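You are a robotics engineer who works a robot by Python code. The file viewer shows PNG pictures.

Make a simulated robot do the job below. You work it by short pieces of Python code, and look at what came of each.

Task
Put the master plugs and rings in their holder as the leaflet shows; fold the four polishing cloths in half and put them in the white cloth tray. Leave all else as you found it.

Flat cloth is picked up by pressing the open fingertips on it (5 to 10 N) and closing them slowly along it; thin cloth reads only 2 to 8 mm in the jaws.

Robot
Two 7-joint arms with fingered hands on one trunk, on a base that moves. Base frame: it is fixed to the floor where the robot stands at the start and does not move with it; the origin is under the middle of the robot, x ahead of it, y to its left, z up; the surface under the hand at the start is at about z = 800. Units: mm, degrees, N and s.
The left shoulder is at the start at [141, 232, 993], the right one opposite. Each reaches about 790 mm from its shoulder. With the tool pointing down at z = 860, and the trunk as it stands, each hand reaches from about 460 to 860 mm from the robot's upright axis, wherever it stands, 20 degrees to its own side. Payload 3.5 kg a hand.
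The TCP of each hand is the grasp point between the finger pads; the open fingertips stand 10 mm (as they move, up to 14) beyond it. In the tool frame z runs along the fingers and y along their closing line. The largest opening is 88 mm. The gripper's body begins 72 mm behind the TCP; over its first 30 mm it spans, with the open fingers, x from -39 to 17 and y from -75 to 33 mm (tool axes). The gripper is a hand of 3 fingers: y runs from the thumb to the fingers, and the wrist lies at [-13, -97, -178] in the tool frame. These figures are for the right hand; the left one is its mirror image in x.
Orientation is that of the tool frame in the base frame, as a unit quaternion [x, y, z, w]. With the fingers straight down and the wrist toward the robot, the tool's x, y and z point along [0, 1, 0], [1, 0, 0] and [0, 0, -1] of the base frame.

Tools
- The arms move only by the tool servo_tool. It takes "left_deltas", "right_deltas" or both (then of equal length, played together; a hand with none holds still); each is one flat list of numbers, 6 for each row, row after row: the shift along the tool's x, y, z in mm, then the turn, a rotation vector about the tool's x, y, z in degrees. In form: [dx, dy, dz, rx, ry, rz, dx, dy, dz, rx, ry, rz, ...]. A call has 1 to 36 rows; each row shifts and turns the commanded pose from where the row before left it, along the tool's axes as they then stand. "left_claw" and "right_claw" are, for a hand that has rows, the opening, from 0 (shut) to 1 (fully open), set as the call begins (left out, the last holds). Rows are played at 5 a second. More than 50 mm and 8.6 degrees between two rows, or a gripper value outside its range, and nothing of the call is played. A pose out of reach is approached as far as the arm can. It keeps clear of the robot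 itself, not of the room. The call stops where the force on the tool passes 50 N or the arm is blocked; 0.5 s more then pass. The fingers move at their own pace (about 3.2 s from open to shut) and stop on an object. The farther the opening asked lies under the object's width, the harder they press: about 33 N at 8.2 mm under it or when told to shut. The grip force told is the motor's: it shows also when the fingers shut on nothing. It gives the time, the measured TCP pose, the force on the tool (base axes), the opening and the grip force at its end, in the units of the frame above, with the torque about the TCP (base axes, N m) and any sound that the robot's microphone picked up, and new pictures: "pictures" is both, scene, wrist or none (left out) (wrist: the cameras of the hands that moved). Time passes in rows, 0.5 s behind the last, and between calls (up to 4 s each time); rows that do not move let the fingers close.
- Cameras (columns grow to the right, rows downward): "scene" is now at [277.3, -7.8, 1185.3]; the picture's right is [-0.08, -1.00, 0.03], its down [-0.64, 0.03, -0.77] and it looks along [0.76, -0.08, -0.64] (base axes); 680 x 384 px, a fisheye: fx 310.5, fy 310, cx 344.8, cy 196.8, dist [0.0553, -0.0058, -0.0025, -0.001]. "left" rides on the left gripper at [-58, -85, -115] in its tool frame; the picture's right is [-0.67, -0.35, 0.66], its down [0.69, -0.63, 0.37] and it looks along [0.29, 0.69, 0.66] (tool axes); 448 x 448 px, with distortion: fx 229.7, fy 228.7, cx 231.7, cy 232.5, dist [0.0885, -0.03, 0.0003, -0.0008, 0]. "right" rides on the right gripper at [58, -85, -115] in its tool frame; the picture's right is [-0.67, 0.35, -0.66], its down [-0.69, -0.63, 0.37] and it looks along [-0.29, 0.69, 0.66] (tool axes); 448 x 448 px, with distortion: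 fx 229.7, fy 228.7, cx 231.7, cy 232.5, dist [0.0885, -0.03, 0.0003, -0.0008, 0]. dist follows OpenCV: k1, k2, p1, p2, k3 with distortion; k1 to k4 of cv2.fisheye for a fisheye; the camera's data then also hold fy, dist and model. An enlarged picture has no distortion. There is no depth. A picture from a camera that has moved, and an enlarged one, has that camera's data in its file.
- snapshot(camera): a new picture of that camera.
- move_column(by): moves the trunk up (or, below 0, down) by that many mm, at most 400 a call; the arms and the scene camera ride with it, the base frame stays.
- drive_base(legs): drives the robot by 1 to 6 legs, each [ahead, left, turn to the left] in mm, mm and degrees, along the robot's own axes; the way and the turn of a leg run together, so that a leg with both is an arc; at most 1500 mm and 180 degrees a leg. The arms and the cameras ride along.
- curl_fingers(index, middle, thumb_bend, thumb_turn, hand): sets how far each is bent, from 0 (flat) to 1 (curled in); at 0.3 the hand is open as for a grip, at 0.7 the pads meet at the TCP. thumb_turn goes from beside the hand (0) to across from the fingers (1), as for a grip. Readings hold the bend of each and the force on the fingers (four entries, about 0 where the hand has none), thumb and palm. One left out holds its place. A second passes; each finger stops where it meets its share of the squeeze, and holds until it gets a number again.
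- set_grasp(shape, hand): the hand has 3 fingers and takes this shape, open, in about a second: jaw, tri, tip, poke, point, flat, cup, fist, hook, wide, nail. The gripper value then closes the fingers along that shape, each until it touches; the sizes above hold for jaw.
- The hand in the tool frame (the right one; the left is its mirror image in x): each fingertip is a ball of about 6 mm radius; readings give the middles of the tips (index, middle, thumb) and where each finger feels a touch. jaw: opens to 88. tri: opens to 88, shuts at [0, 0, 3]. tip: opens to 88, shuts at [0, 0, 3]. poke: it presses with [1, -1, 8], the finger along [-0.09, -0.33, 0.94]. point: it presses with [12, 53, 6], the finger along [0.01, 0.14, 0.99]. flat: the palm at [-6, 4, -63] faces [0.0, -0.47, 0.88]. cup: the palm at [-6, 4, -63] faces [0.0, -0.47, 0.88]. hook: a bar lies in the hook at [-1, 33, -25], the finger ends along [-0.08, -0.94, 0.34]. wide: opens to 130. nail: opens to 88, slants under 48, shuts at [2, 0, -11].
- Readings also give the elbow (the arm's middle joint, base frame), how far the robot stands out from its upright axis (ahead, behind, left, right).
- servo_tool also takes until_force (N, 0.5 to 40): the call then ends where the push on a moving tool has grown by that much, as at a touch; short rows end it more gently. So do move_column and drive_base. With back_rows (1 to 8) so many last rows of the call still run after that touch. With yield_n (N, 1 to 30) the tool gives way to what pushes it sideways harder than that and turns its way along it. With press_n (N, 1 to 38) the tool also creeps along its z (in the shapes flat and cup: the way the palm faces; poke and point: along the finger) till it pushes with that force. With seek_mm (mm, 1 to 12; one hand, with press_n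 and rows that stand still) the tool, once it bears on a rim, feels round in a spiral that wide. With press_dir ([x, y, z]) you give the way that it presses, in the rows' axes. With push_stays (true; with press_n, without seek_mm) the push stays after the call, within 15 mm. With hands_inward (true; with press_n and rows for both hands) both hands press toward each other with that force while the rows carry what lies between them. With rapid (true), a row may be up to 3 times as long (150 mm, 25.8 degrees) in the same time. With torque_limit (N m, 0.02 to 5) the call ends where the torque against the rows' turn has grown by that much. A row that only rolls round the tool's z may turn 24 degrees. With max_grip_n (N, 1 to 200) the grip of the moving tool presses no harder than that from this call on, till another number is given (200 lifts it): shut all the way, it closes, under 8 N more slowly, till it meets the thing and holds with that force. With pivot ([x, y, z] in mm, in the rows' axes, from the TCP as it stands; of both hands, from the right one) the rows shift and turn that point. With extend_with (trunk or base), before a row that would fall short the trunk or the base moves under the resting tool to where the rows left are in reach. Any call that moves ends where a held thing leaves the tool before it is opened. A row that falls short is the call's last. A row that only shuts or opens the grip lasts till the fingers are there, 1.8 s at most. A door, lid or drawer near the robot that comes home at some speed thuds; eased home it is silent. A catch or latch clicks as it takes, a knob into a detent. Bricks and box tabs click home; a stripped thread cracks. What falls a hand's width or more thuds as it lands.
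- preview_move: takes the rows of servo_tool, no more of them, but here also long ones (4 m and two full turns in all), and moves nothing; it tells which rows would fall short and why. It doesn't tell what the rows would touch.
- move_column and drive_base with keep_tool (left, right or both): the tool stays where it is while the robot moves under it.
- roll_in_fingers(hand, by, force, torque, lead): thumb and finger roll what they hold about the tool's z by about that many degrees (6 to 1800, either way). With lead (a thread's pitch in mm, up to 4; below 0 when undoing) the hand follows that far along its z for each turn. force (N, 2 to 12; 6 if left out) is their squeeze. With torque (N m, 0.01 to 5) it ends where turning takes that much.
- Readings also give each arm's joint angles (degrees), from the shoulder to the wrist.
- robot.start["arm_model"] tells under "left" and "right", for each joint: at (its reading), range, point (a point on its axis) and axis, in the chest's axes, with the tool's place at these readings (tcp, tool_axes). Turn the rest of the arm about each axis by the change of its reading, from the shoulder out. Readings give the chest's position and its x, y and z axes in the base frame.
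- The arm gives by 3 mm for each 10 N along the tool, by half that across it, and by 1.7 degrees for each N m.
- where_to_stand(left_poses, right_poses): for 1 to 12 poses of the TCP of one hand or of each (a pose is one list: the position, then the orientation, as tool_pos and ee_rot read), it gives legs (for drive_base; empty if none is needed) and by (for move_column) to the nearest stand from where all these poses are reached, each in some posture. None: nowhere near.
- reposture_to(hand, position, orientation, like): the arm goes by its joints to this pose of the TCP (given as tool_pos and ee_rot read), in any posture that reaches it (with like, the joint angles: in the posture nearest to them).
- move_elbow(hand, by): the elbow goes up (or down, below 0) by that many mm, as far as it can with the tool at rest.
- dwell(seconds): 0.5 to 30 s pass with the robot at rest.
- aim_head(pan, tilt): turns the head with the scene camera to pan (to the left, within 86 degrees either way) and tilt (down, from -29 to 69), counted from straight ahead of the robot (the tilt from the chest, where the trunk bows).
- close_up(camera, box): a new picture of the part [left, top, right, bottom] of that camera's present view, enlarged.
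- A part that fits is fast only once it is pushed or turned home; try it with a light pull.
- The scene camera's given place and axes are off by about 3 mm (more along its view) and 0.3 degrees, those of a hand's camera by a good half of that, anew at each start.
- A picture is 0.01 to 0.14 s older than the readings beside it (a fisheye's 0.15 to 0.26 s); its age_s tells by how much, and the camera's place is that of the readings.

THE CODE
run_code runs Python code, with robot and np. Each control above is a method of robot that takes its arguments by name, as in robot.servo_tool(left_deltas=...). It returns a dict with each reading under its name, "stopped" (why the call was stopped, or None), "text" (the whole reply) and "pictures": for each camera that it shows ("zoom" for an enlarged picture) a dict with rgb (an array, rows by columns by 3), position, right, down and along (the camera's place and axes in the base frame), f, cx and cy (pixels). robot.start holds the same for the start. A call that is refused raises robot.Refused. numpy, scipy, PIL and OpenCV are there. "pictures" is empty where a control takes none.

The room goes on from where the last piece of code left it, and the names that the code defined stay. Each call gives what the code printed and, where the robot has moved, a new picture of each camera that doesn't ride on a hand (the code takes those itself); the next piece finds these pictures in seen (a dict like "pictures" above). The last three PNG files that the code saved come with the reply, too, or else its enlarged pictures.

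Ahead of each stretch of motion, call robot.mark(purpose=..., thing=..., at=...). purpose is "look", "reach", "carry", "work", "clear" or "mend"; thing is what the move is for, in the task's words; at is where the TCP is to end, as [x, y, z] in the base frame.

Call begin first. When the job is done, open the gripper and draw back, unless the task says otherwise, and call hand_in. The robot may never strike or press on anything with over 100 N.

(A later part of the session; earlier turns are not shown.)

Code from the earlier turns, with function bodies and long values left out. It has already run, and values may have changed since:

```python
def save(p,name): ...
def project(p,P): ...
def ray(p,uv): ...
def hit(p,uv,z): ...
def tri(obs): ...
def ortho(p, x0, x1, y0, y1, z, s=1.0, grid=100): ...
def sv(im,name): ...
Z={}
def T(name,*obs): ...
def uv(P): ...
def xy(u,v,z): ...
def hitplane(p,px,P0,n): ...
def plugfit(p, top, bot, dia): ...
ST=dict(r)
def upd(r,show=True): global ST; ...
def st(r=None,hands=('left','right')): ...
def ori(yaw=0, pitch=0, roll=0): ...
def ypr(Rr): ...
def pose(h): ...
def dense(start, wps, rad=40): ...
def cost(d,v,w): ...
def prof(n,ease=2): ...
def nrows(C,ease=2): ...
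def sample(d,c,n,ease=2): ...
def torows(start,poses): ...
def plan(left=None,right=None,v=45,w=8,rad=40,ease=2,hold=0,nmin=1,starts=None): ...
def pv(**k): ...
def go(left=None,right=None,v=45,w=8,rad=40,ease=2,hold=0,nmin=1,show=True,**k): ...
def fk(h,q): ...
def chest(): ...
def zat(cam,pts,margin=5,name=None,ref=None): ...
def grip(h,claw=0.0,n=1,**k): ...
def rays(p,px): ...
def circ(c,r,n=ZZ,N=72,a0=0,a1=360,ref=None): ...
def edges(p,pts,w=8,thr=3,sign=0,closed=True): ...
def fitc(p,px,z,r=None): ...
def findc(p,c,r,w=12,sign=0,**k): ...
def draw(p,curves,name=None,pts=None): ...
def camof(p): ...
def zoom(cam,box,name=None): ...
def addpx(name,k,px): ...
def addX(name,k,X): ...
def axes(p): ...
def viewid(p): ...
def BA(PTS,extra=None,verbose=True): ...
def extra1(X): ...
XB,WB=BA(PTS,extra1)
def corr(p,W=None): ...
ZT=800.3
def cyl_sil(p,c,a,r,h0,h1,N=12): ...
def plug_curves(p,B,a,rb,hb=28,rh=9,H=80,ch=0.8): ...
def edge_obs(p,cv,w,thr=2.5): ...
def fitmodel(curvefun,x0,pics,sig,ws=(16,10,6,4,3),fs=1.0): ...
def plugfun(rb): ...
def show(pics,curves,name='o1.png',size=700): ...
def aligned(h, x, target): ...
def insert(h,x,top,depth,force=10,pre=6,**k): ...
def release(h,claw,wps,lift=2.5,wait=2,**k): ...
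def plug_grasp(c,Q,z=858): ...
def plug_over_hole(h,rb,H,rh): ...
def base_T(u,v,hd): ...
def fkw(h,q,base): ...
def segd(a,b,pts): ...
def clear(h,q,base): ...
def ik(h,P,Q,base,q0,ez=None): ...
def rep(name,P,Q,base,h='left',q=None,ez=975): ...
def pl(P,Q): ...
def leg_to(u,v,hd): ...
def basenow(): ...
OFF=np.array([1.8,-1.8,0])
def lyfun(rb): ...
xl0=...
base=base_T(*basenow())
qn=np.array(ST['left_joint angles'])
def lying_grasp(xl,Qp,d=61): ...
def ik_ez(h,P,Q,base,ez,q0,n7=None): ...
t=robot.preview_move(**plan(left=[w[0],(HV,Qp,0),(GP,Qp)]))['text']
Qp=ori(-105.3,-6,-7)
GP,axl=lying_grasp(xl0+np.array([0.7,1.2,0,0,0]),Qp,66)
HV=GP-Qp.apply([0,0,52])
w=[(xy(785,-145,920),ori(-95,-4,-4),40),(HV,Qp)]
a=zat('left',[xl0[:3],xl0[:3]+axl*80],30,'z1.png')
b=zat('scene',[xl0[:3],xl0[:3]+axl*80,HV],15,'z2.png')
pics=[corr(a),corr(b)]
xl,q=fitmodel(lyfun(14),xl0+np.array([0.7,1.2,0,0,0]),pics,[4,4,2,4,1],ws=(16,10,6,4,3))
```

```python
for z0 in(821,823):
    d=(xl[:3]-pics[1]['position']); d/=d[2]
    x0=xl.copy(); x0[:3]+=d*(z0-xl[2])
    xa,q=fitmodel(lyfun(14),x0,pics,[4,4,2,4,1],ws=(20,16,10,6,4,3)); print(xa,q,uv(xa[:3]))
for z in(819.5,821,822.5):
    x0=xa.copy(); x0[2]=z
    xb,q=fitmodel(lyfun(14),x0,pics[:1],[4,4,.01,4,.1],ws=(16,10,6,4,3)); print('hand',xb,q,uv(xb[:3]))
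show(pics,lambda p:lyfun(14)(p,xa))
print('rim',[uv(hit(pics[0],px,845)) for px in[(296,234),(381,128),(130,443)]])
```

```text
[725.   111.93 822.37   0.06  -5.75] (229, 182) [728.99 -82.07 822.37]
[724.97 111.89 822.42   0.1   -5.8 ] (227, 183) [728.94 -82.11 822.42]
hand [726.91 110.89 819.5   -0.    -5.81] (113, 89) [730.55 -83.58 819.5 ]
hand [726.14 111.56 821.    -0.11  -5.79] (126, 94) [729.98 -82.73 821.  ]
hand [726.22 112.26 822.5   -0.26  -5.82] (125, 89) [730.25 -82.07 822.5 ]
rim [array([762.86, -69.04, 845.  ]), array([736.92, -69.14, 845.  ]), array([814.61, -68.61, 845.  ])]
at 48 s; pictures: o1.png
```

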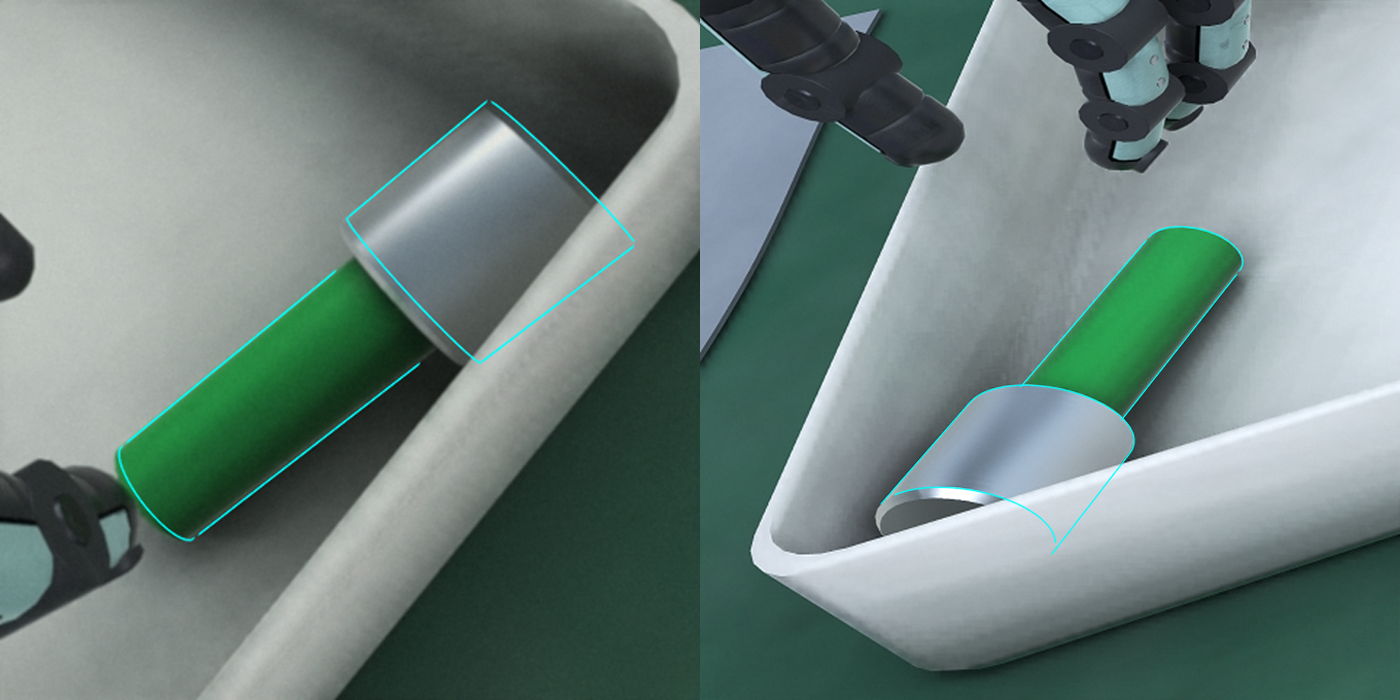

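```python
xl=np.array([726.0,111.6,821.5,0,-5.8])
GP,axl=lying_grasp(xl,Qp,66); print(GP,uv(GP))
GP=GP+[0,0,-0.5]
r=go(left=[(GP-Qp.apply([0,0,35]),Qp,10),(GP,Qp)],v=10,ease=1,until_force=6)
print(ST['left_finger forces'])
a=zat('left',[xl[:3],xl[:3]+axl*80],30,'z1.png'); b=zat('scene',[xl[:3],xl[:3]+axl*80,HV],15,'z2.png')
```

```text
[790.48 111.32 817.48] [792.01 -99.83 817.48]
t 50.1 stopped: None base [174.8, -237.7, -9.8] chest [256.8, -247.9, 987.0]
  left [790.9 110.4 817.8] uv [ 792.2 -100.8  817.8] ypr [-105.6   -5.8   -6.6] F [-1.4, -0.1, 1.9] w 25.2 g 0.0 elb [578.  53. 929.] q [58.1, 73.6, -11.4, 68.5, 152.4, -133.9, -20.0]
  TEXT: ["left joints allow a turn about the tool's z of: [10.0, -160.0]"]
[0.1, 1.0, 0.0, 0.0, 0.1, 0.0]
at 50 s; pictures: scene, z1.png, z2.png
```

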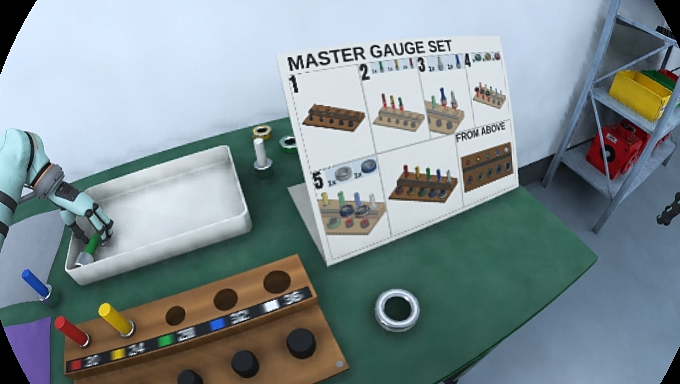

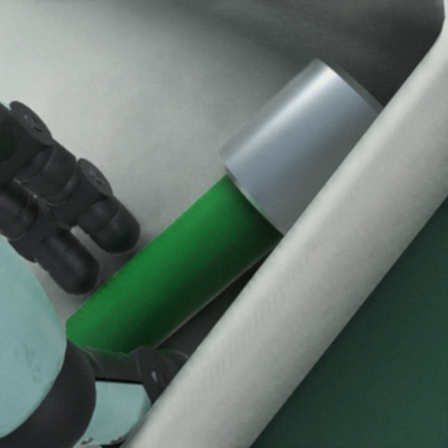

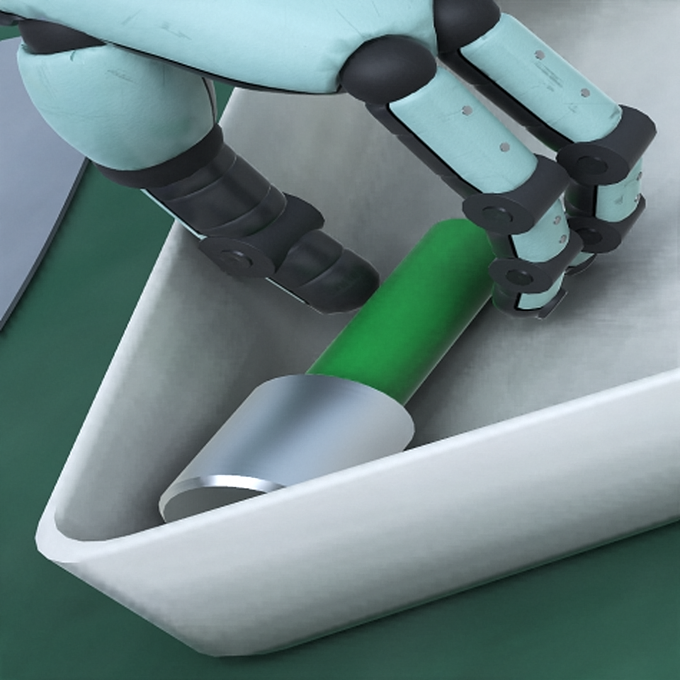

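```python
r=grip('left',0.0,n=2,max_grip_n=7)
a=zat('left',[xl[:3],xl[:3]+axl*80],30,'z1.png'); b=zat('scene',[xl[:3],xl[:3]+axl*80,HV],15,'z2.png')
pics=[corr(a),corr(b)]; pics[1]['position']=pics[1]['position']+[1.5,1.2,0]
xa,q=fitmodel(lyfun(14),xl,pics,[4,4,2,4,2],ws=(16,10,6,4,3)); print(xa,q)
P,Q=pose('left'); print('bottom in tool',Q.inv().apply(xa[:3]-P))
```

```text
t 51.6 stopped: None base [174.8, -237.7, -9.8] chest [256.7, -248.0, 986.9]
  left [791.  110.8 817. ] uv [ 792.4 -100.5  817. ] ypr [-105.5   -6.    -6.7] F [-2.1, -0.1, 1.8] w 13.7 g 7.0 elb [578.  53. 928.] q [58.1, 73.6, -11.4, 68.3, 152.3, -134.0, -20.1]
  TEXT: ["left joints allow a turn about the tool's z of: [10.0, -160.0]"]
  tips [[-5.0, 12.2, 2.9], [9.4, 13.2, 3.2], [0.1, -12.1, 1.8]] ff [4.0, 3.8, 0.0, 0.0, 6.1, 0.0]
[726.01 109.03 821.36   1.59  -4.96] (200, 150)
bottom in tool [-65.07   1.7    3.03]
at 52 s; pictures: scene, z1.png, z2.png
```

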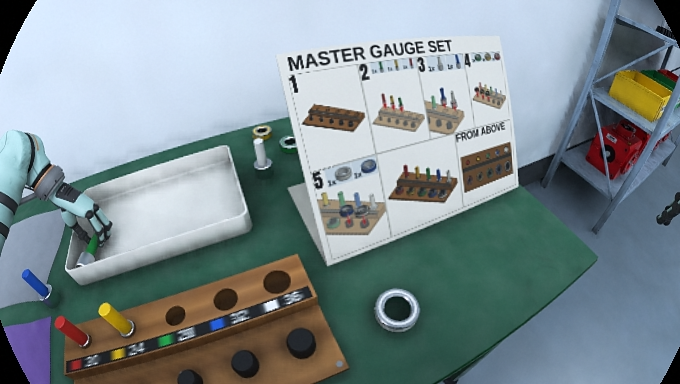

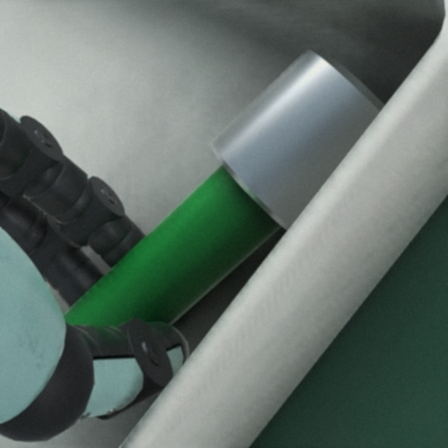

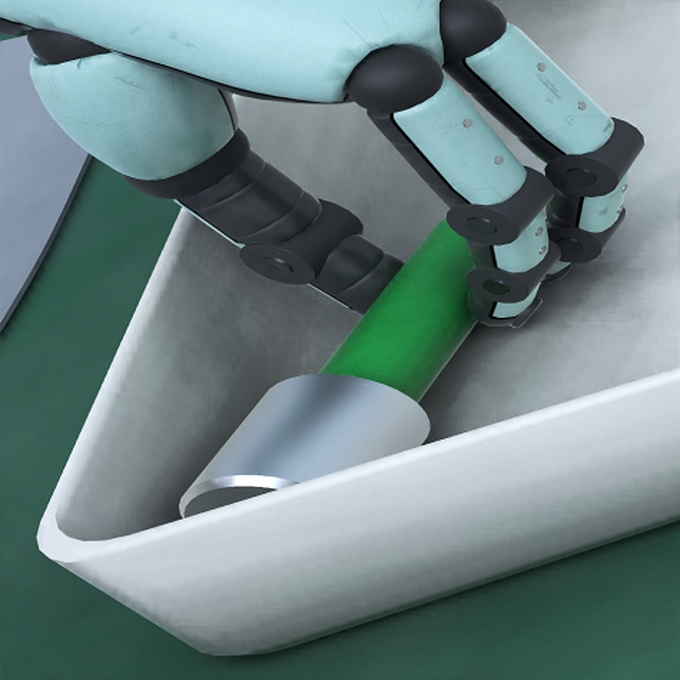

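```python
P,Q=pose('left')
r=go(left=[(P+[-4,-2,22],Q,10),(P+[-22,-8,46],ori(-104,-3,-5))],v=9,ease=1,hold=1)
print(ST['left_fingertips'],ST['left_finger forces'])
P,Q=pose('left')
a=zat('left',[xl[:3],P,P-[0,0,60]],40,'z1.png'); b=zat('scene',[xl[:3],P+[0,0,20],P-[0,0,60]],22,'z2.png')
```

```text
t 53.6 stopped: None base [174.8, -237.7, -9.8] chest [257.0, -247.7, 986.9]
  left [769.2 102.9 862.4] uv [ 769.3 -102.4  862.4] ypr [-103.7   -3.2   -5.2] F [-1.2, 1.0, 0.0] w 12.6 g 6.7 elb [563.  79. 951.] q [54.2, 80.4, -8.0, 76.4, 158.7, -129.5, -16.6]
  TEXT: ["left joints allow a turn about the tool's z of: [0.0, -150.0]"]
[[-5.0, 12.2, 2.9], [9.9, 11.9, 3.1], [1.0, -12.2, 2.9]] [4.6, 1.2, 0.1, 0.1, 6.0, 0.1]
at 54 s; pictures: scene, z1.png, z2.png
```

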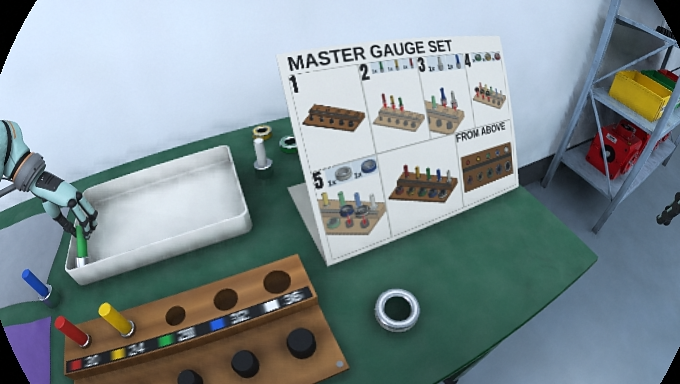

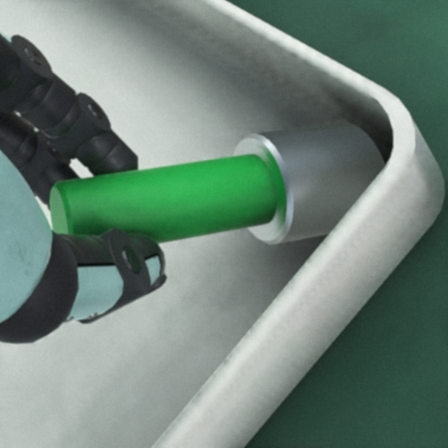

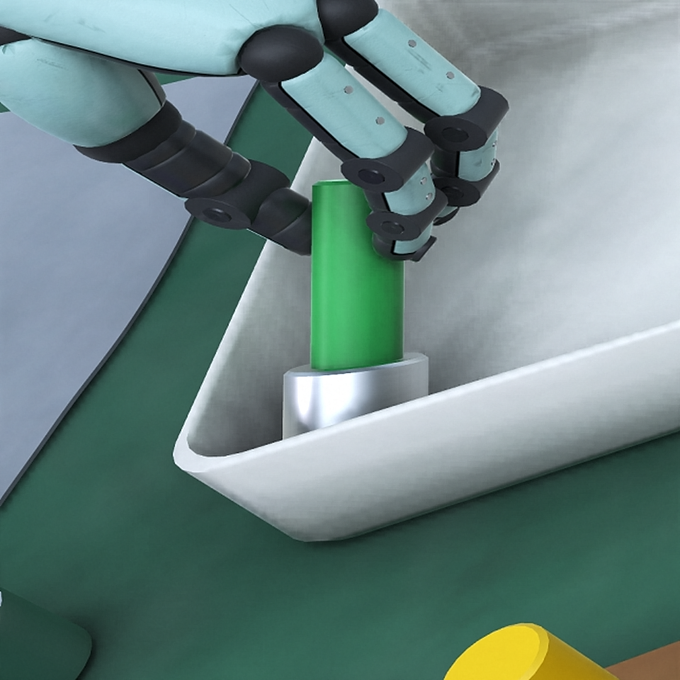

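```python
def genfun(rb):
    def f(p,x):
        a=np.array([np.cos(np.radians(x[3]))*np.cos(np.radians(x[4])),np.sin(np.radians(x[3]))*np.cos(np.radians(x[4])),np.sin(np.radians(x[4]))]); B=x[:3]
        s1,d=cyl_sil(p,B,a,rb,6,27); s2,_=cyl_sil(p,B,a,9,34,78,N=20)
        return s1+s2+[circ(B+a*27.2,rb,a,24,-90,90,d),circ(B+a*79.2,9,a,24,-90,90,d)]
    return f
def axis_of(x): return np.array([np.cos(np.radians(x[3]))*np.cos(np.radians(x[4])),np.sin(np.radians(x[3]))*np.cos(np.radians(x[4])),np.sin(np.radians(x[4]))])
pics=[corr(a),corr(b)]; pics[1]['position']=pics[1]['position']+[1.5,1.2,0]
t1,_=tri([(pics[0],(58,207)),(pics[1],(357,186))]); t2,_=tri([(pics[0],(263,188)),(pics[1],(356,366))]); ax=(t1-t2)/np.linalg.norm(t1-t2); print(t1,t2,np.linalg.norm(t1-t2))
x0=list(t1-ax*80)+[np.degrees(np.arctan2(ax[1],ax[0])),np.degrees(np.arcsin(ax[2]))]
xa,q=fitmodel(genfun(14),x0,pics,[4,4,4,6,6],ws=(16,10,6,4,3)); print(xa,q,uv(xa[:3]))
ax=axis_of(xa); print('top in tool',Q.inv().apply(xa[:3]+ax*80-P),'axis in tool',Q.inv().apply(ax),'lowest',xa[2]-14*np.cos(np.radians(xa[4])))
show(pics,lambda p:genfun(14)(p,xa))
```

```text
[776.39  98.75 872.45] [741.77 105.84 834.22] 52.06586135246289
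[723.19 108.04 815.21  -7.66  44.91] (192, 125) [726.22 -85.35 815.21]
top in tool [  9.17   2.15 -10.3 ] axis in tool [ 0.63  0.07 -0.77] lowest 805.2938320793971
at 54 s; pictures: o1.png
```

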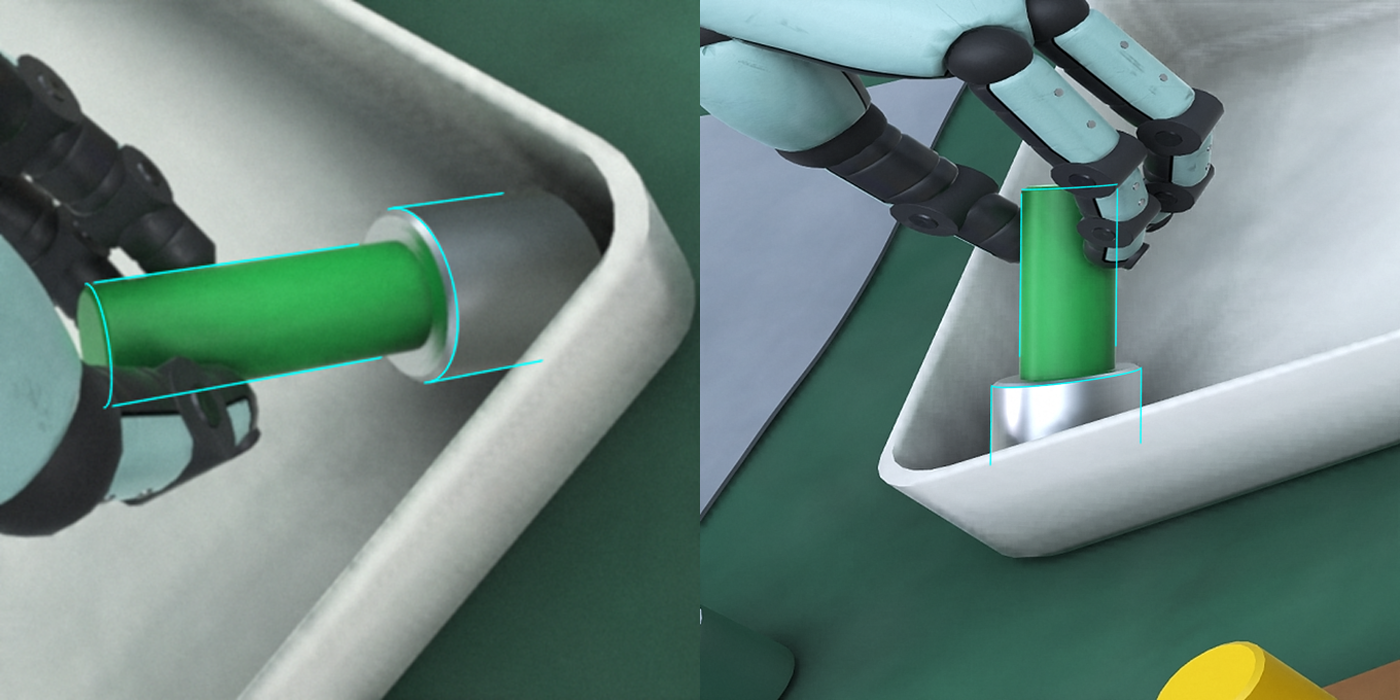

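```python
r=go(left=[(P+[4,-6,11],ori(-103,-1,2),10),([800,68,877.5],ori(-95,0,10))],v=10,w=4,ease=1,hold=2)
print(ST['left_fingertips'],ST['left_finger forces'])
P,Q=pose('left')
a=zat('left',[P+[0,0,15],P-[0,0,70],P-[35,0,60]],35,'z1.png'); b=zat('scene',[P+[0,0,20],P-[0,0,70],P-[35,0,60]],18,'z2.png')
```

```text
t 55.5 stopped: None base [174.8, -237.7, -9.8] chest [257.2, -247.8, 986.4]
  left [799.7  68.  877.8] uv [ 789.6 -144.1  877.8] ypr [-95.   -0.1  10.2] F [-1.1, -0.6, -1.7] w 12.1 g 7.0 elb [558.  77. 916.] q [47.9, 73.8, 7.2, 89.0, 136.4, -113.4, -17.4]
  TEXT: ["left joints allow a turn about the tool's z of: [40.0, -140.0]"]
[[-4.1, 14.3, 4.3], [10.1, 11.1, 2.5], [-0.1, -10.6, 2.1]] [5.1, 0.5, 0.1, 0.0, 5.3, 0.0]
at 56 s; pictures: scene, z1.png, z2.png
```

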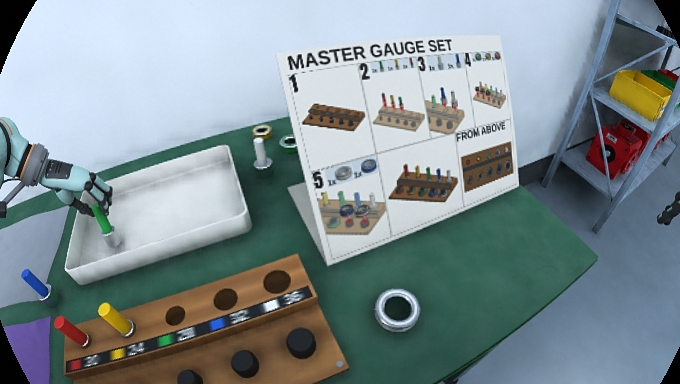

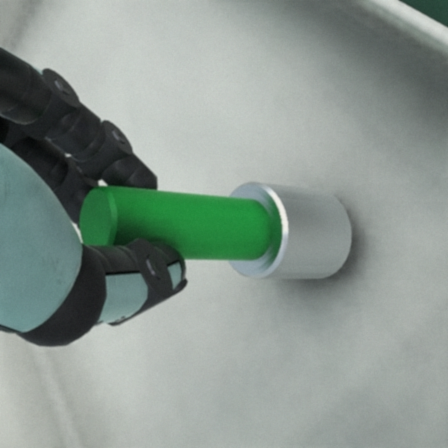

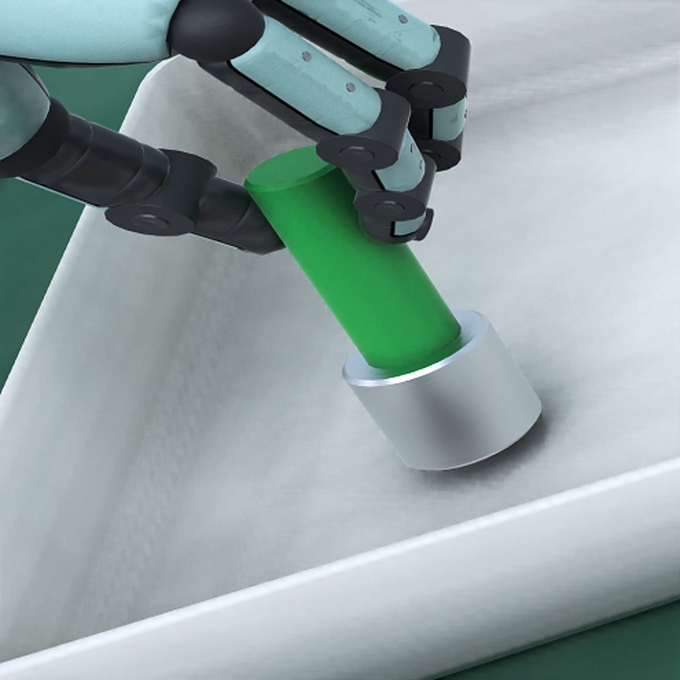

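```python
pics=[corr(a),corr(b)]; pics[1]['position']=pics[1]['position']+[1.5,1.2,0]
t1,e=tri([(pics[0],(98,217)),(pics[1],(295,168))]); t2,e2=tri([(pics[0],(256,229)),(pics[1],(414,345))]); ax=(t1-t2)/np.linalg.norm(t1-t2); print(t1,t2,np.linalg.norm(t1-t2),e,e2)
x0=list(t1-ax*80)+[np.degrees(ax[0]/ax[2]),np.degrees(ax[1]/ax[2])]
xa,q=fitmodel(plugfun(14),x0,pics,[4,4,4,6,6],ws=(16,10,6,4,3)); print(xa,q,uv(xa[:3]))
show(pics,lambda p:plugfun(14)(p,xa))
Pa,Qa=aligned('left',xa,[xa[0],xa[1],805]); print(Pa,ypr(Qa),'cam',uv(Pa+Qa.apply([-58,-85,-115])))
```

```text
[800.59  65.5  889.86] [791.5   66.87 838.62] 52.05757310472929 [0.2436767982420401, 0.24367679824202892] [0.871760716796683, 0.8717607167971866]
[787.35  66.66 811.58  10.31  -0.52] (288, 219) [ 777.28 -142.11  811.58]
[787.78  68.6  872.34] [-95.23   2.16  20.1 ] cam [692.64 -43.9  957.14]
at 56 s; pictures: o1.png
```

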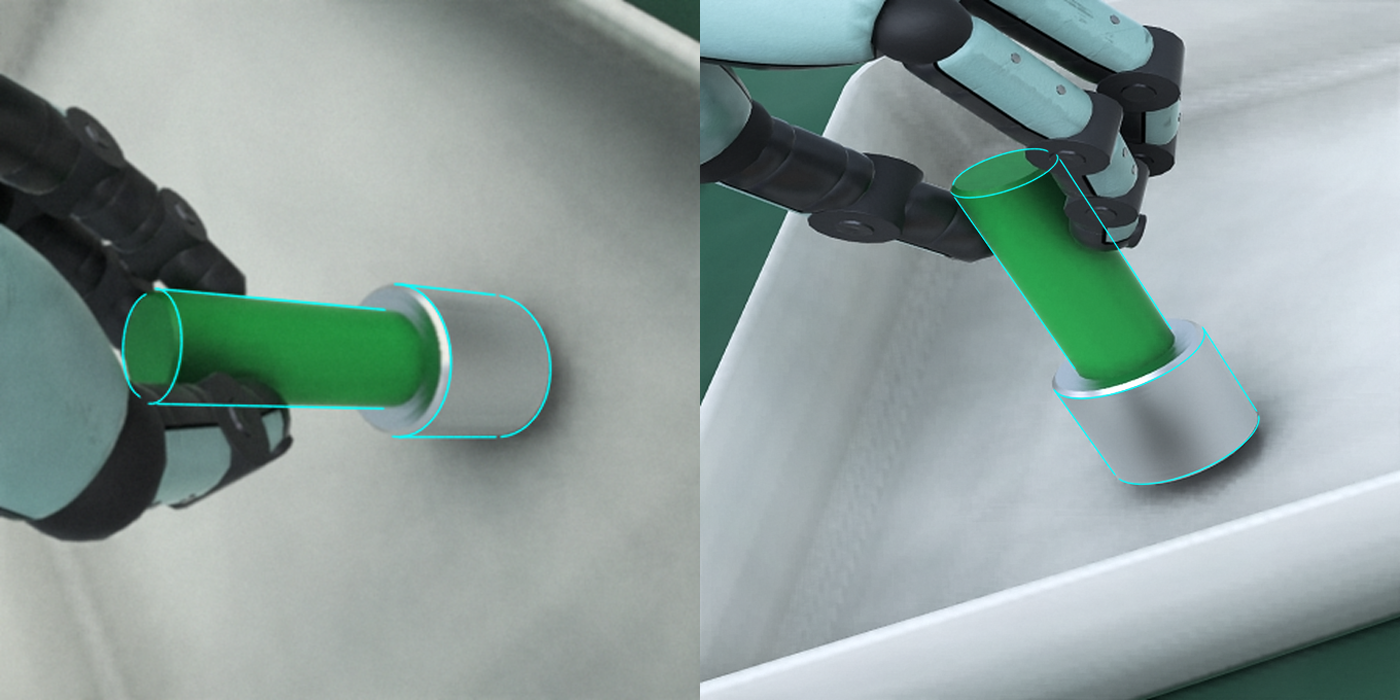

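```python
Pa,Qa=aligned('left',xa,[796,64,803.8])
r=go(left=[(Pa+[0,0,4],Qa,0),(Pa,Qa)],v=4,w=4,ease=1,hold=1)
r=grip('left',0.42,n=2)
P,Q=pose('left')
a=zat('left',[P+[0,0,15],P-[0,0,70]],40); b=zat('scene',[P+[0,0,20],P-[0,0,70]],22)
pics=[corr(a),corr(b)]; pics[1]['position']=pics[1]['position']+[1.5,1.2,0]
xa,q=fitmodel(plugfun(14),[796,64,804.8,0,0],pics,[4,4,2,.3,.3],ws=(16,10,6,4,3)); print(xa,q,uv(xa[:3]))
xb,q=fitmodel(plugfun(14),xa,pics[:1],[4,4,.1,.1,.1],ws=(10,6,4,3)); print(xb,q)
show(pics,lambda p:plugfun(14)(p,xa))
```

```text
t 56.8 stopped: None base [174.8, -237.7, -9.8] chest [256.1, -248.1, 986.7]
  left [795.1  65.7 873.1] uv [ 784.5 -145.1  873.1] ypr [-95.1   2.4  19.9] F [0.1, -1.1, 3.3] w 12.2 g 6.8 elb [538.  86. 881.] q [38.8, 68.6, 18.3, 98.1, 127.1, -107.2, -22.8]
  TEXT: ["left joints allow a turn about the tool's z of: [210.0, -130.0]"]
t 59.5 stopped: None base [174.8, -237.7, -9.8] chest [256.9, -247.9, 986.5]
  left [795.3  65.8 873.6] uv [ 784.7 -145.   873.6] ypr [-95.2   2.3  19.7] F [-0.8, -1.4, 0.0] w 34.8 g 0.0 elb [538.  86. 883.] q [38.9, 68.9, 18.2, 98.1, 127.4, -107.2, -22.6]
  TEXT: ["left joints allow a turn about the tool's z of: [210.0, -140.0]"]
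  tips [[-4.8, 24.8, 3.9], [9.3, 23.9, 3.6], [-0.4, -24.8, 2.9]] ff [0.1, 0.0, 0.0, 0.0, 0.0, 0.0]
[792.72  64.28 806.49  -0.15   0.04] (314, 278) [ 781.84 -145.81  806.49]
[792.76  64.16 806.45  -0.18   0.06] (157, 141)
at 59 s; pictures: scene, o1.png
```

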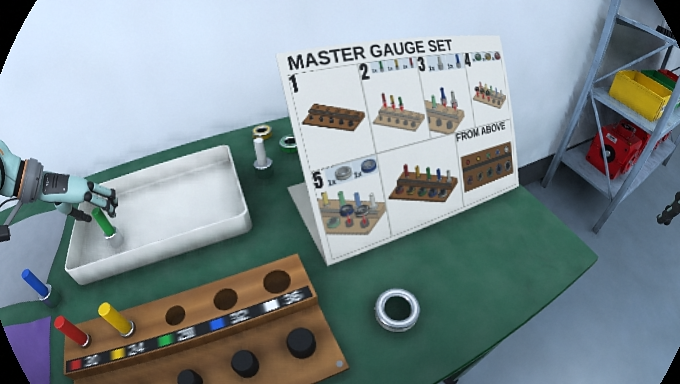

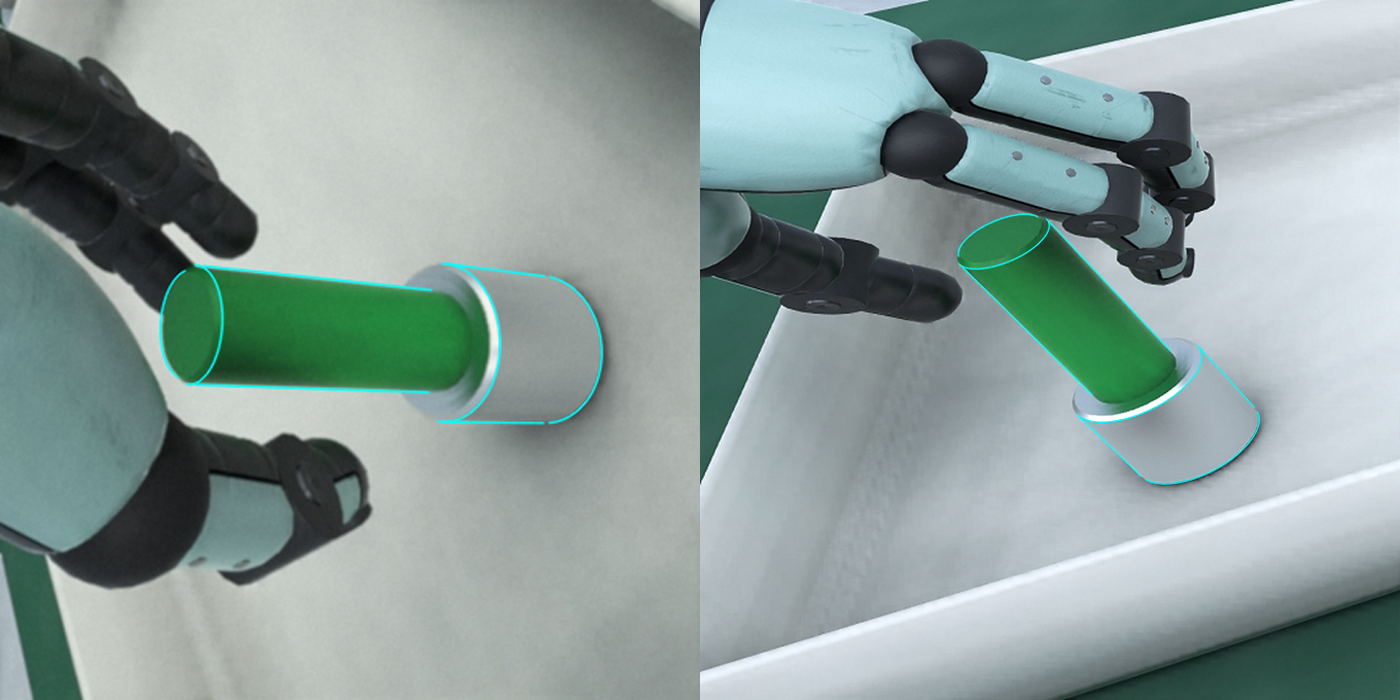

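```python
def plug_grasp(c,Q,z=858,ox=1.0): return np.array([c[0],c[1],z])-Q.apply([ox,0,0])
def circum(t):
    t=np.array(t)[:,:2]; A=2*(t[1:]-t[0]); b=(t[1:]**2).sum(1)-(t[0]**2).sum(); c=np.linalg.solve(A,b); return c,np.linalg.norm(t[0]-c)
Qg=ori(-85); G=plug_grasp(xb,Qg,863)
r=go(left=[(G,Qg)],v=10,w=6,ease=1,hold=1)
r=grip('left',0.0,n=1,max_grip_n=12); print(circum(ST['left_fingertips'])); ZG=ST['left_tool_pos'][2]
P,Q=pose('left')
a=zat('left',[P+[0,0,25],P-[0,0,60]],40); pics=[corr(a)]
xa,q=fitmodel(plugfun(14),xb,pics,[4,4,.5,3,3],ws=(16,10,6,4,3)); print(xa,q,'in tool',Q.inv().apply(xa[:3]-P))
show(pics,lambda p:plugfun(14)(p,xa))
```

```text
t 60.7 stopped: None base [174.8, -237.7, -9.8] chest [257.1, -247.9, 986.4]
  left [793.   63.6 860.3] uv [ 781.9 -146.5  860.3] ypr [-85.4  -0.2   0.4] F [0.0, -0.6, -0.2] w 34.8 g 0.0 elb [556.  81. 921.] q [47.2, 75.5, 2.7, 88.0, 136.9, -109.7, -7.8]
  TEXT: ["left joints allow a turn about the tool's z of: [30.0, -130.0]"]
t 62.5 stopped: None base [174.8, -237.7, -9.8] chest [256.9, -247.9, 986.5]
  left [792.8  63.5 860.4] uv [ 781.7 -146.6  860.4] ypr [-85.4  -0.1   0.5] F [-0.3, -0.6, 0.1] w 6.2 g 8.7 elb [556.  81. 921.] q [47.1, 75.5, 2.9, 88.0, 136.8, -109.6, -7.9]
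  TEXT: ["left joints allow a turn about the tool's z of: [30.0, -130.0]"]
  tips [[-5.1, 9.2, 4.6], [9.8, 7.4, 2.8], [0.4, -15.4, 3.3]] ff [7.1, 2.2, 0.0, 0.0, 9.0, 0.0]
(array([ 1.07, -2.34]), np.float64(13.080446945401533))
[793.04  65.22 806.31  -0.46   0.32] (128, 104) in tool [ 0.34 -1.4  54.1 ]
at 63 s; pictures: scene, o1.png
```

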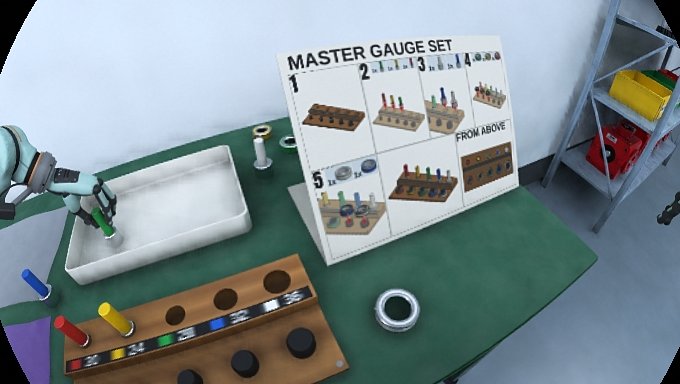

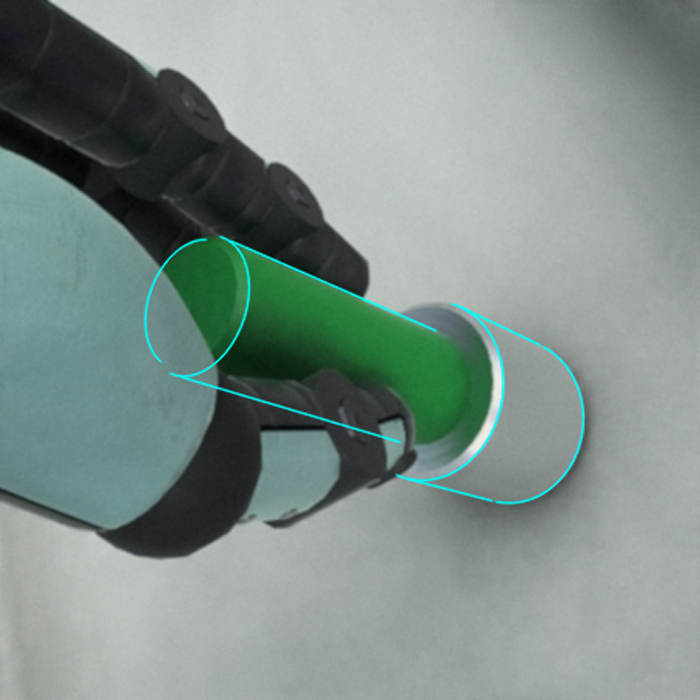

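```python
H=XB['H2']+OFF; Qh=ori(-88); Ph=plug_grasp(H,Qh,894)
robot.mark(purpose='carry',thing='green master plug',at=list(Ph-[0,0,32]))
w=[(P+[0,0,56],Q,20),([Ph[0],Ph[1],918],Qh,20),(Ph,Qh)]
print(robot.preview_move(**plan(left=w+[(Ph-[0,0,35],Qh)]))['text'])
r=go(left=[(P+xy(-4,-2,30),Q)],v=15,ease=1)
c,rad=circum(ST['left_fingertips']); print(ST['left_fingertips'],ST['left_finger forces'],c,rad)
ff=ST['left_finger forces']
if not r['stopped'] and abs(c[0]-ST['left_fingertips'][2][0])<3.5 and ff[1]>1 and ff[0]>1:
    r=go(left=[(P+xy(-14,-8,58),Q,20),([Ph[0],Ph[1],918],Qh,20),(Ph,Qh)],v=30,hold=2)
    print(ST['left_fingertips'],ST['left_finger forces'],circum(ST['left_fingertips']))
    x1,x2,Hm=plug_over_hole('left',14,H,14.55); print('expected z',ST['left_tool_pos'][2]-ZG+806.3+.7)
```

```text
every row is in reach
left fingertips at the last pose, as now bent (base frame): [[629.0, -105.0, 855.0], [643.0, -99.0, 856.0], [628.0, -81.0, 856.0]]
t 63.8 stopped: None base [174.8, -237.7, -9.8] chest [257.2, -247.8, 986.4]
  left [790.   61.2 890.2] uv [ 778.4 -148.1  890.2] ypr [-85.4  -0.1   0.5] F [-0.9, 0.0, -1.0] w 6.2 g 11.8 elb [559.  82. 941.] q [50.7, 78.7, 1.1, 87.8, 140.7, -111.1, -5.2]
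  TEXT: ["left joints allow a turn about the tool's z of: [30.0, -130.0]"]
[[-5.1, 9.2, 4.6], [9.8, 7.4, 2.8], [0.4, -15.4, 3.3]] [9.7, 3.5, 0.0, 0.0, 12.4, 0.0] [ 1.07 -2.34] 13.080446945401533
t 66.4 stopped: None base [174.8, -237.7, -9.8] chest [256.7, -248.1, 986.7]
  left [630.4 -96.5 894.8] uv [ 583.  -258.4  894.8] ypr [-87.6   0.3  -0.1] F [-0.9, -0.4, -2.0] w 6.2 g 12.3 elb [546.  98. 952.] q [45.8, 82.4, 3.8, 134.0, 132.1, -91.3, 26.2]
  TEXT: ["left joints allow a turn about the tool's z of: [50.0, -30.0]"]
[[-5.1, 9.2, 4.6], [9.8, 7.4, 2.8], [0.4, -15.4, 3.3]] [9.8, 3.7, 0.0, 0.0, 12.5, 0.1] (array([ 1.07, -2.34]), np.float64(13.080446945401533))
hand only [632.58 -94.09 839.22  -1.39  -1.2 ] (133, 109)
hole [631.02 -94.23] (40, 40)
hole [630.18 -94.42] (40, 40)
both [632.28 -93.7  840.33  -1.58  -1.02] (273, 227) off [ 1.26  0.52 10.04]
expected z 841.4
at 66 s; pictures: scene, o1.png
```

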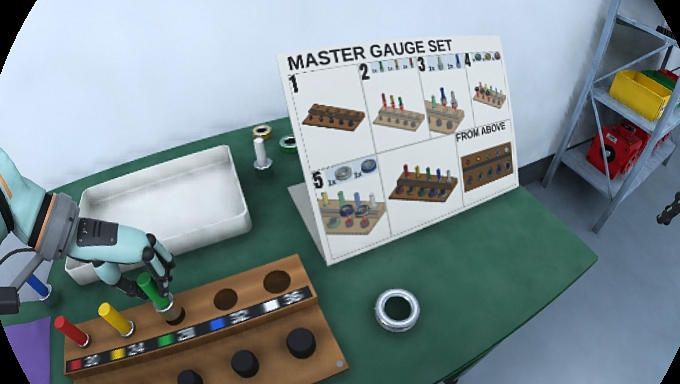

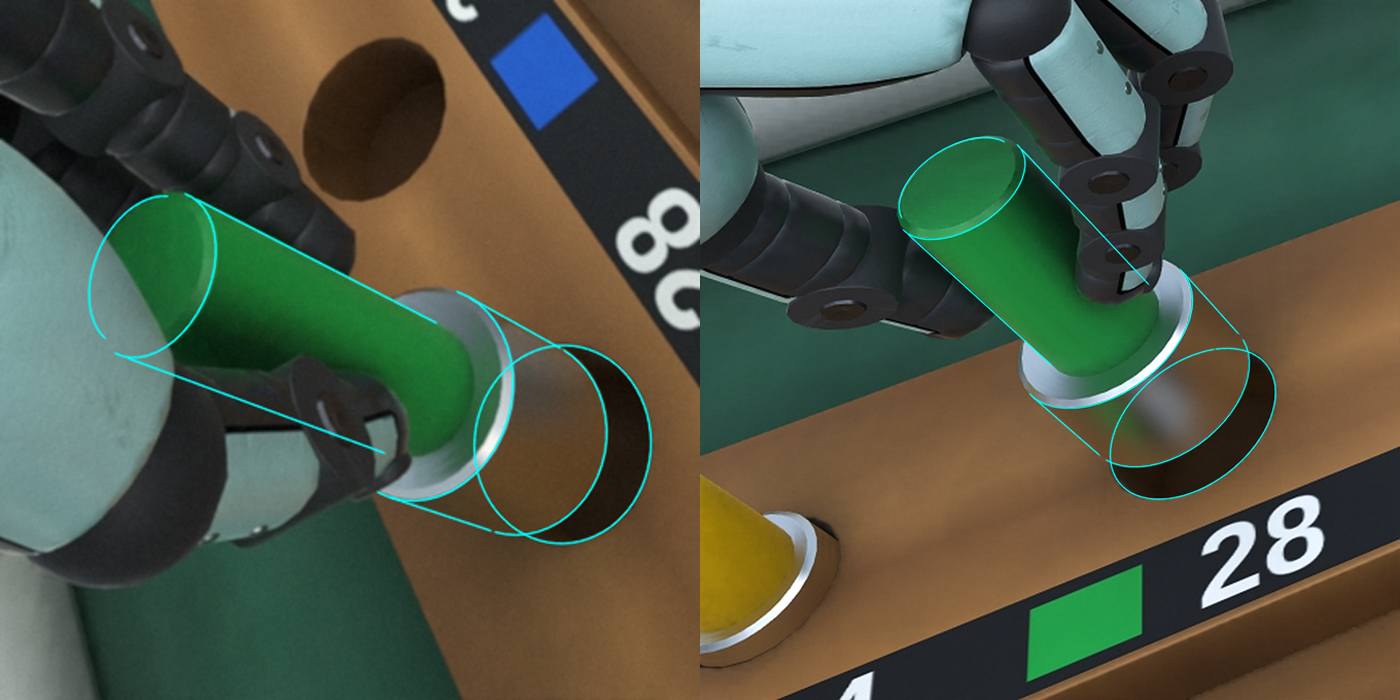

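```python
r=insert('left',x2,Hm,24,pre=4,force=8)
Z['a']=zat('scene',[Hm,Hm+[0,0,70]],30,'z1.png')
```

```text
t 68.6 stopped: None base [174.8, -237.7, -9.8] chest [256.1, -248.1, 986.9]
  left [630.7 -95.8 862.8] uv [ 583.5 -257.8  862.8] ypr [-87.6   0.6  -2. ] F [-0.2, -0.2, 5.3] w 6.6 g 11.9 elb [539. 100. 927.] q [40.0, 78.9, 3.6, 134.5, 127.5, -89.8, 23.7]
  TEXT: ["left joints allow a turn about the tool's z of: [50.0, -30.0]"]
aim xy [630.64 -96.06] depth reached 22.02811126561562
at 69 s; pictures: scene, z1.png
```

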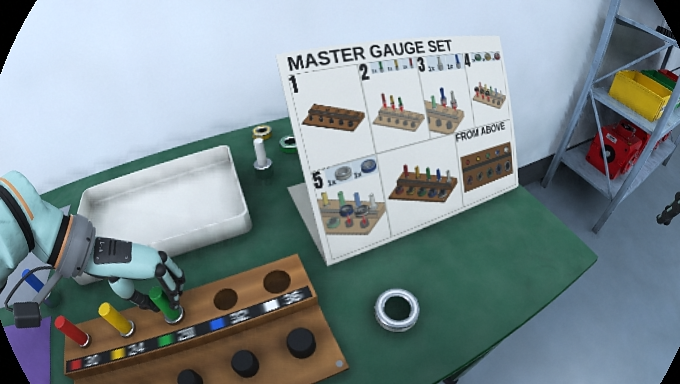

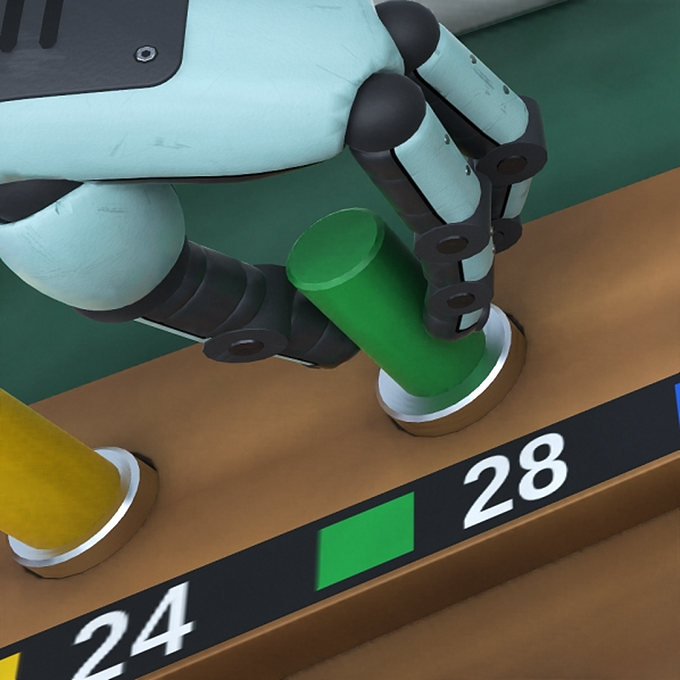

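```python
xw,q=fitmodel(plugfun(18),[938.5,-210,ZT,0,0],[corr(Z['l4_w'])],[3,3,.1,.05,.05]); print(xw,q)
P,Q=pose('left'); Qw=ori(-55); G=plug_grasp(xw,Qw,856)
robot.mark(purpose='clear',thing='green master plug',at=list(P+[0,0,62]))
r=release('left',0.42,[(P+[0,0,62],Q,22),(G+[0,0,66],Qw,22),(G+[0,0,40],Qw)],lift=2.5,v=42)
def standing_fit(h,c,rb,z=ZT):
    a=zat(h,[[c[0],c[1],z],[c[0],c[1],z+81]],35); p=corr(a)
    x,q=fitmodel(plugfun(rb),[c[0],c[1],z,0,0],[p],[3,3,.1,.05,.05],ws=(24,16,10,6,4,3)); print(x,q); show([p],lambda p:plugfun(rb)(p,x)); return x
xw=standing_fit('left',xw,18)
```

```text
[ 938.12 -209.64  800.28   -0.03    0.01] (136, 97)
t 72.7 stopped: None base [174.8, -237.7, -9.8] chest [257.8, -249.0, 985.9]
  left [ 937.  -209.8  895.8] uv [ 849.2 -448.1  895.8] ypr [-55.1   0.1  -0. ] F [-0.9, 0.6, -0.7] w 34.8 g 0.0 elb [ 637. -149.  967.] q [95.7, 44.2, -36.5, 63.6, 94.4, -92.5, 30.0]
  TEXT: ["left joints allow a turn about the tool's z of: [40.0, -100.0]"]
[ 938.4  -209.72  800.3    -0.      0.  ] (146, 129)
at 73 s; pictures: scene, o1.png
```

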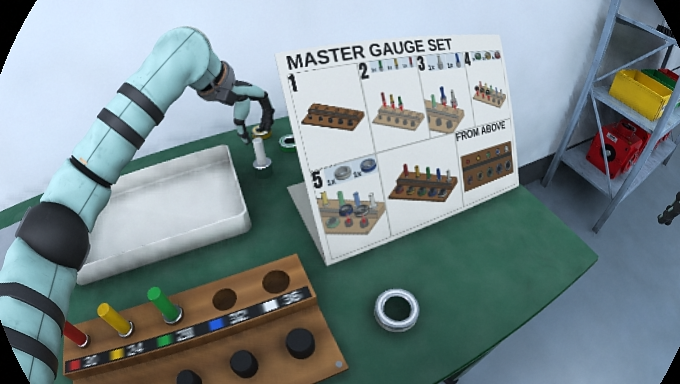

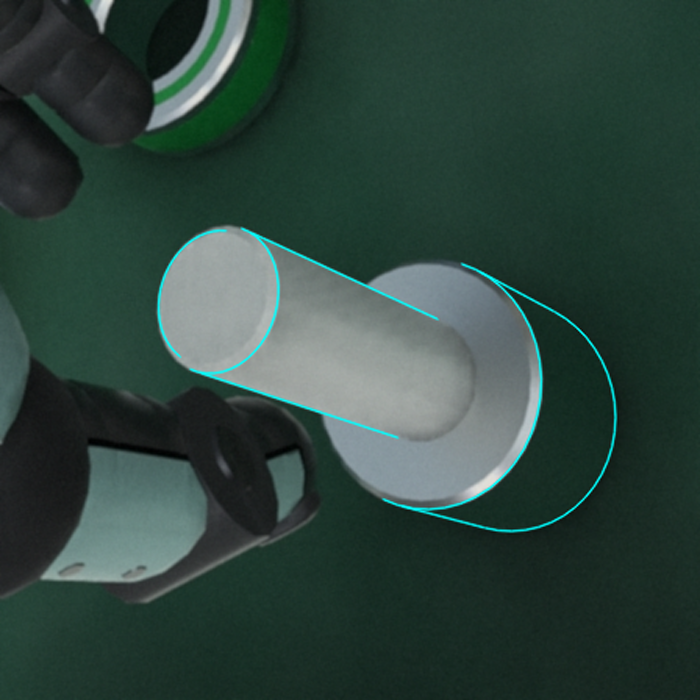

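```python
def gripcheck(h):
    t=ST[h+'_fingertips']; ff=ST[h+'_finger forces']; c,rad=circum(t)
    ok=abs(c[0]-t[2][0])<3.2 and ff[1]>1.2 and ff[0]>1.2 and 11<rad<15
    print('centre',c,'rad',round(rad,1),'thumb x',t[2][0],'ff',ff,'OK' if ok else 'CHECK'); return ok
G=plug_grasp(xw,Qw,855)
robot.mark(purpose='reach',thing='white master plug',at=list(G))
r=go(left=[(G,Qw)],v=25)
r=grip('left',0.0,n=1,max_grip_n=13); ZG=ST['left_tool_pos'][2]; ok=gripcheck('left')
```

```text
t 74.0 stopped: None base [174.8, -237.7, -9.8] chest [257.8, -249.0, 986.0]
  left [ 937.6 -210.8  855.2] uv [ 849.5 -449.3  855.2] ypr [-55.1  -0.    0. ] F [-0.5, -0.2, 0.5] w 34.8 g 0.1 elb [ 635. -145.  944.] q [91.3, 43.5, -36.9, 65.2, 90.9, -88.1, 28.5]
  TEXT: ["left joints allow a turn about the tool's z of: [40.0, -100.0]"]
t 75.6 stopped: None base [174.8, -237.7, -9.8] chest [257.8, -249.2, 985.9]
  left [ 937.9 -211.   854.6] uv [ 849.8 -449.5  854.6] ypr [-55.1  -0.    0. ] F [-2.2, -0.4, 0.2] w 8.6 g 9.6 elb [ 635. -145.  944.] q [91.3, 43.4, -36.9, 65.0, 90.8, -88.0, 28.4]
  TEXT: ["left joints allow a turn about the tool's z of: [40.0, -100.0]"]
  tips [[-4.7, 10.9, 3.3], [9.0, 8.6, 2.7], [0.1, -12.3, 3.1]] ff [7.9, 2.4, 0.0, 0.0, 10.1, 0.0]
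centre [ 0.49 -0.12] rad 12.2 thumb x 0.1 ff [7.9, 2.4, 0.0, 0.0, 10.1, 0.0] OK
at 76 s; pictures: scene
```

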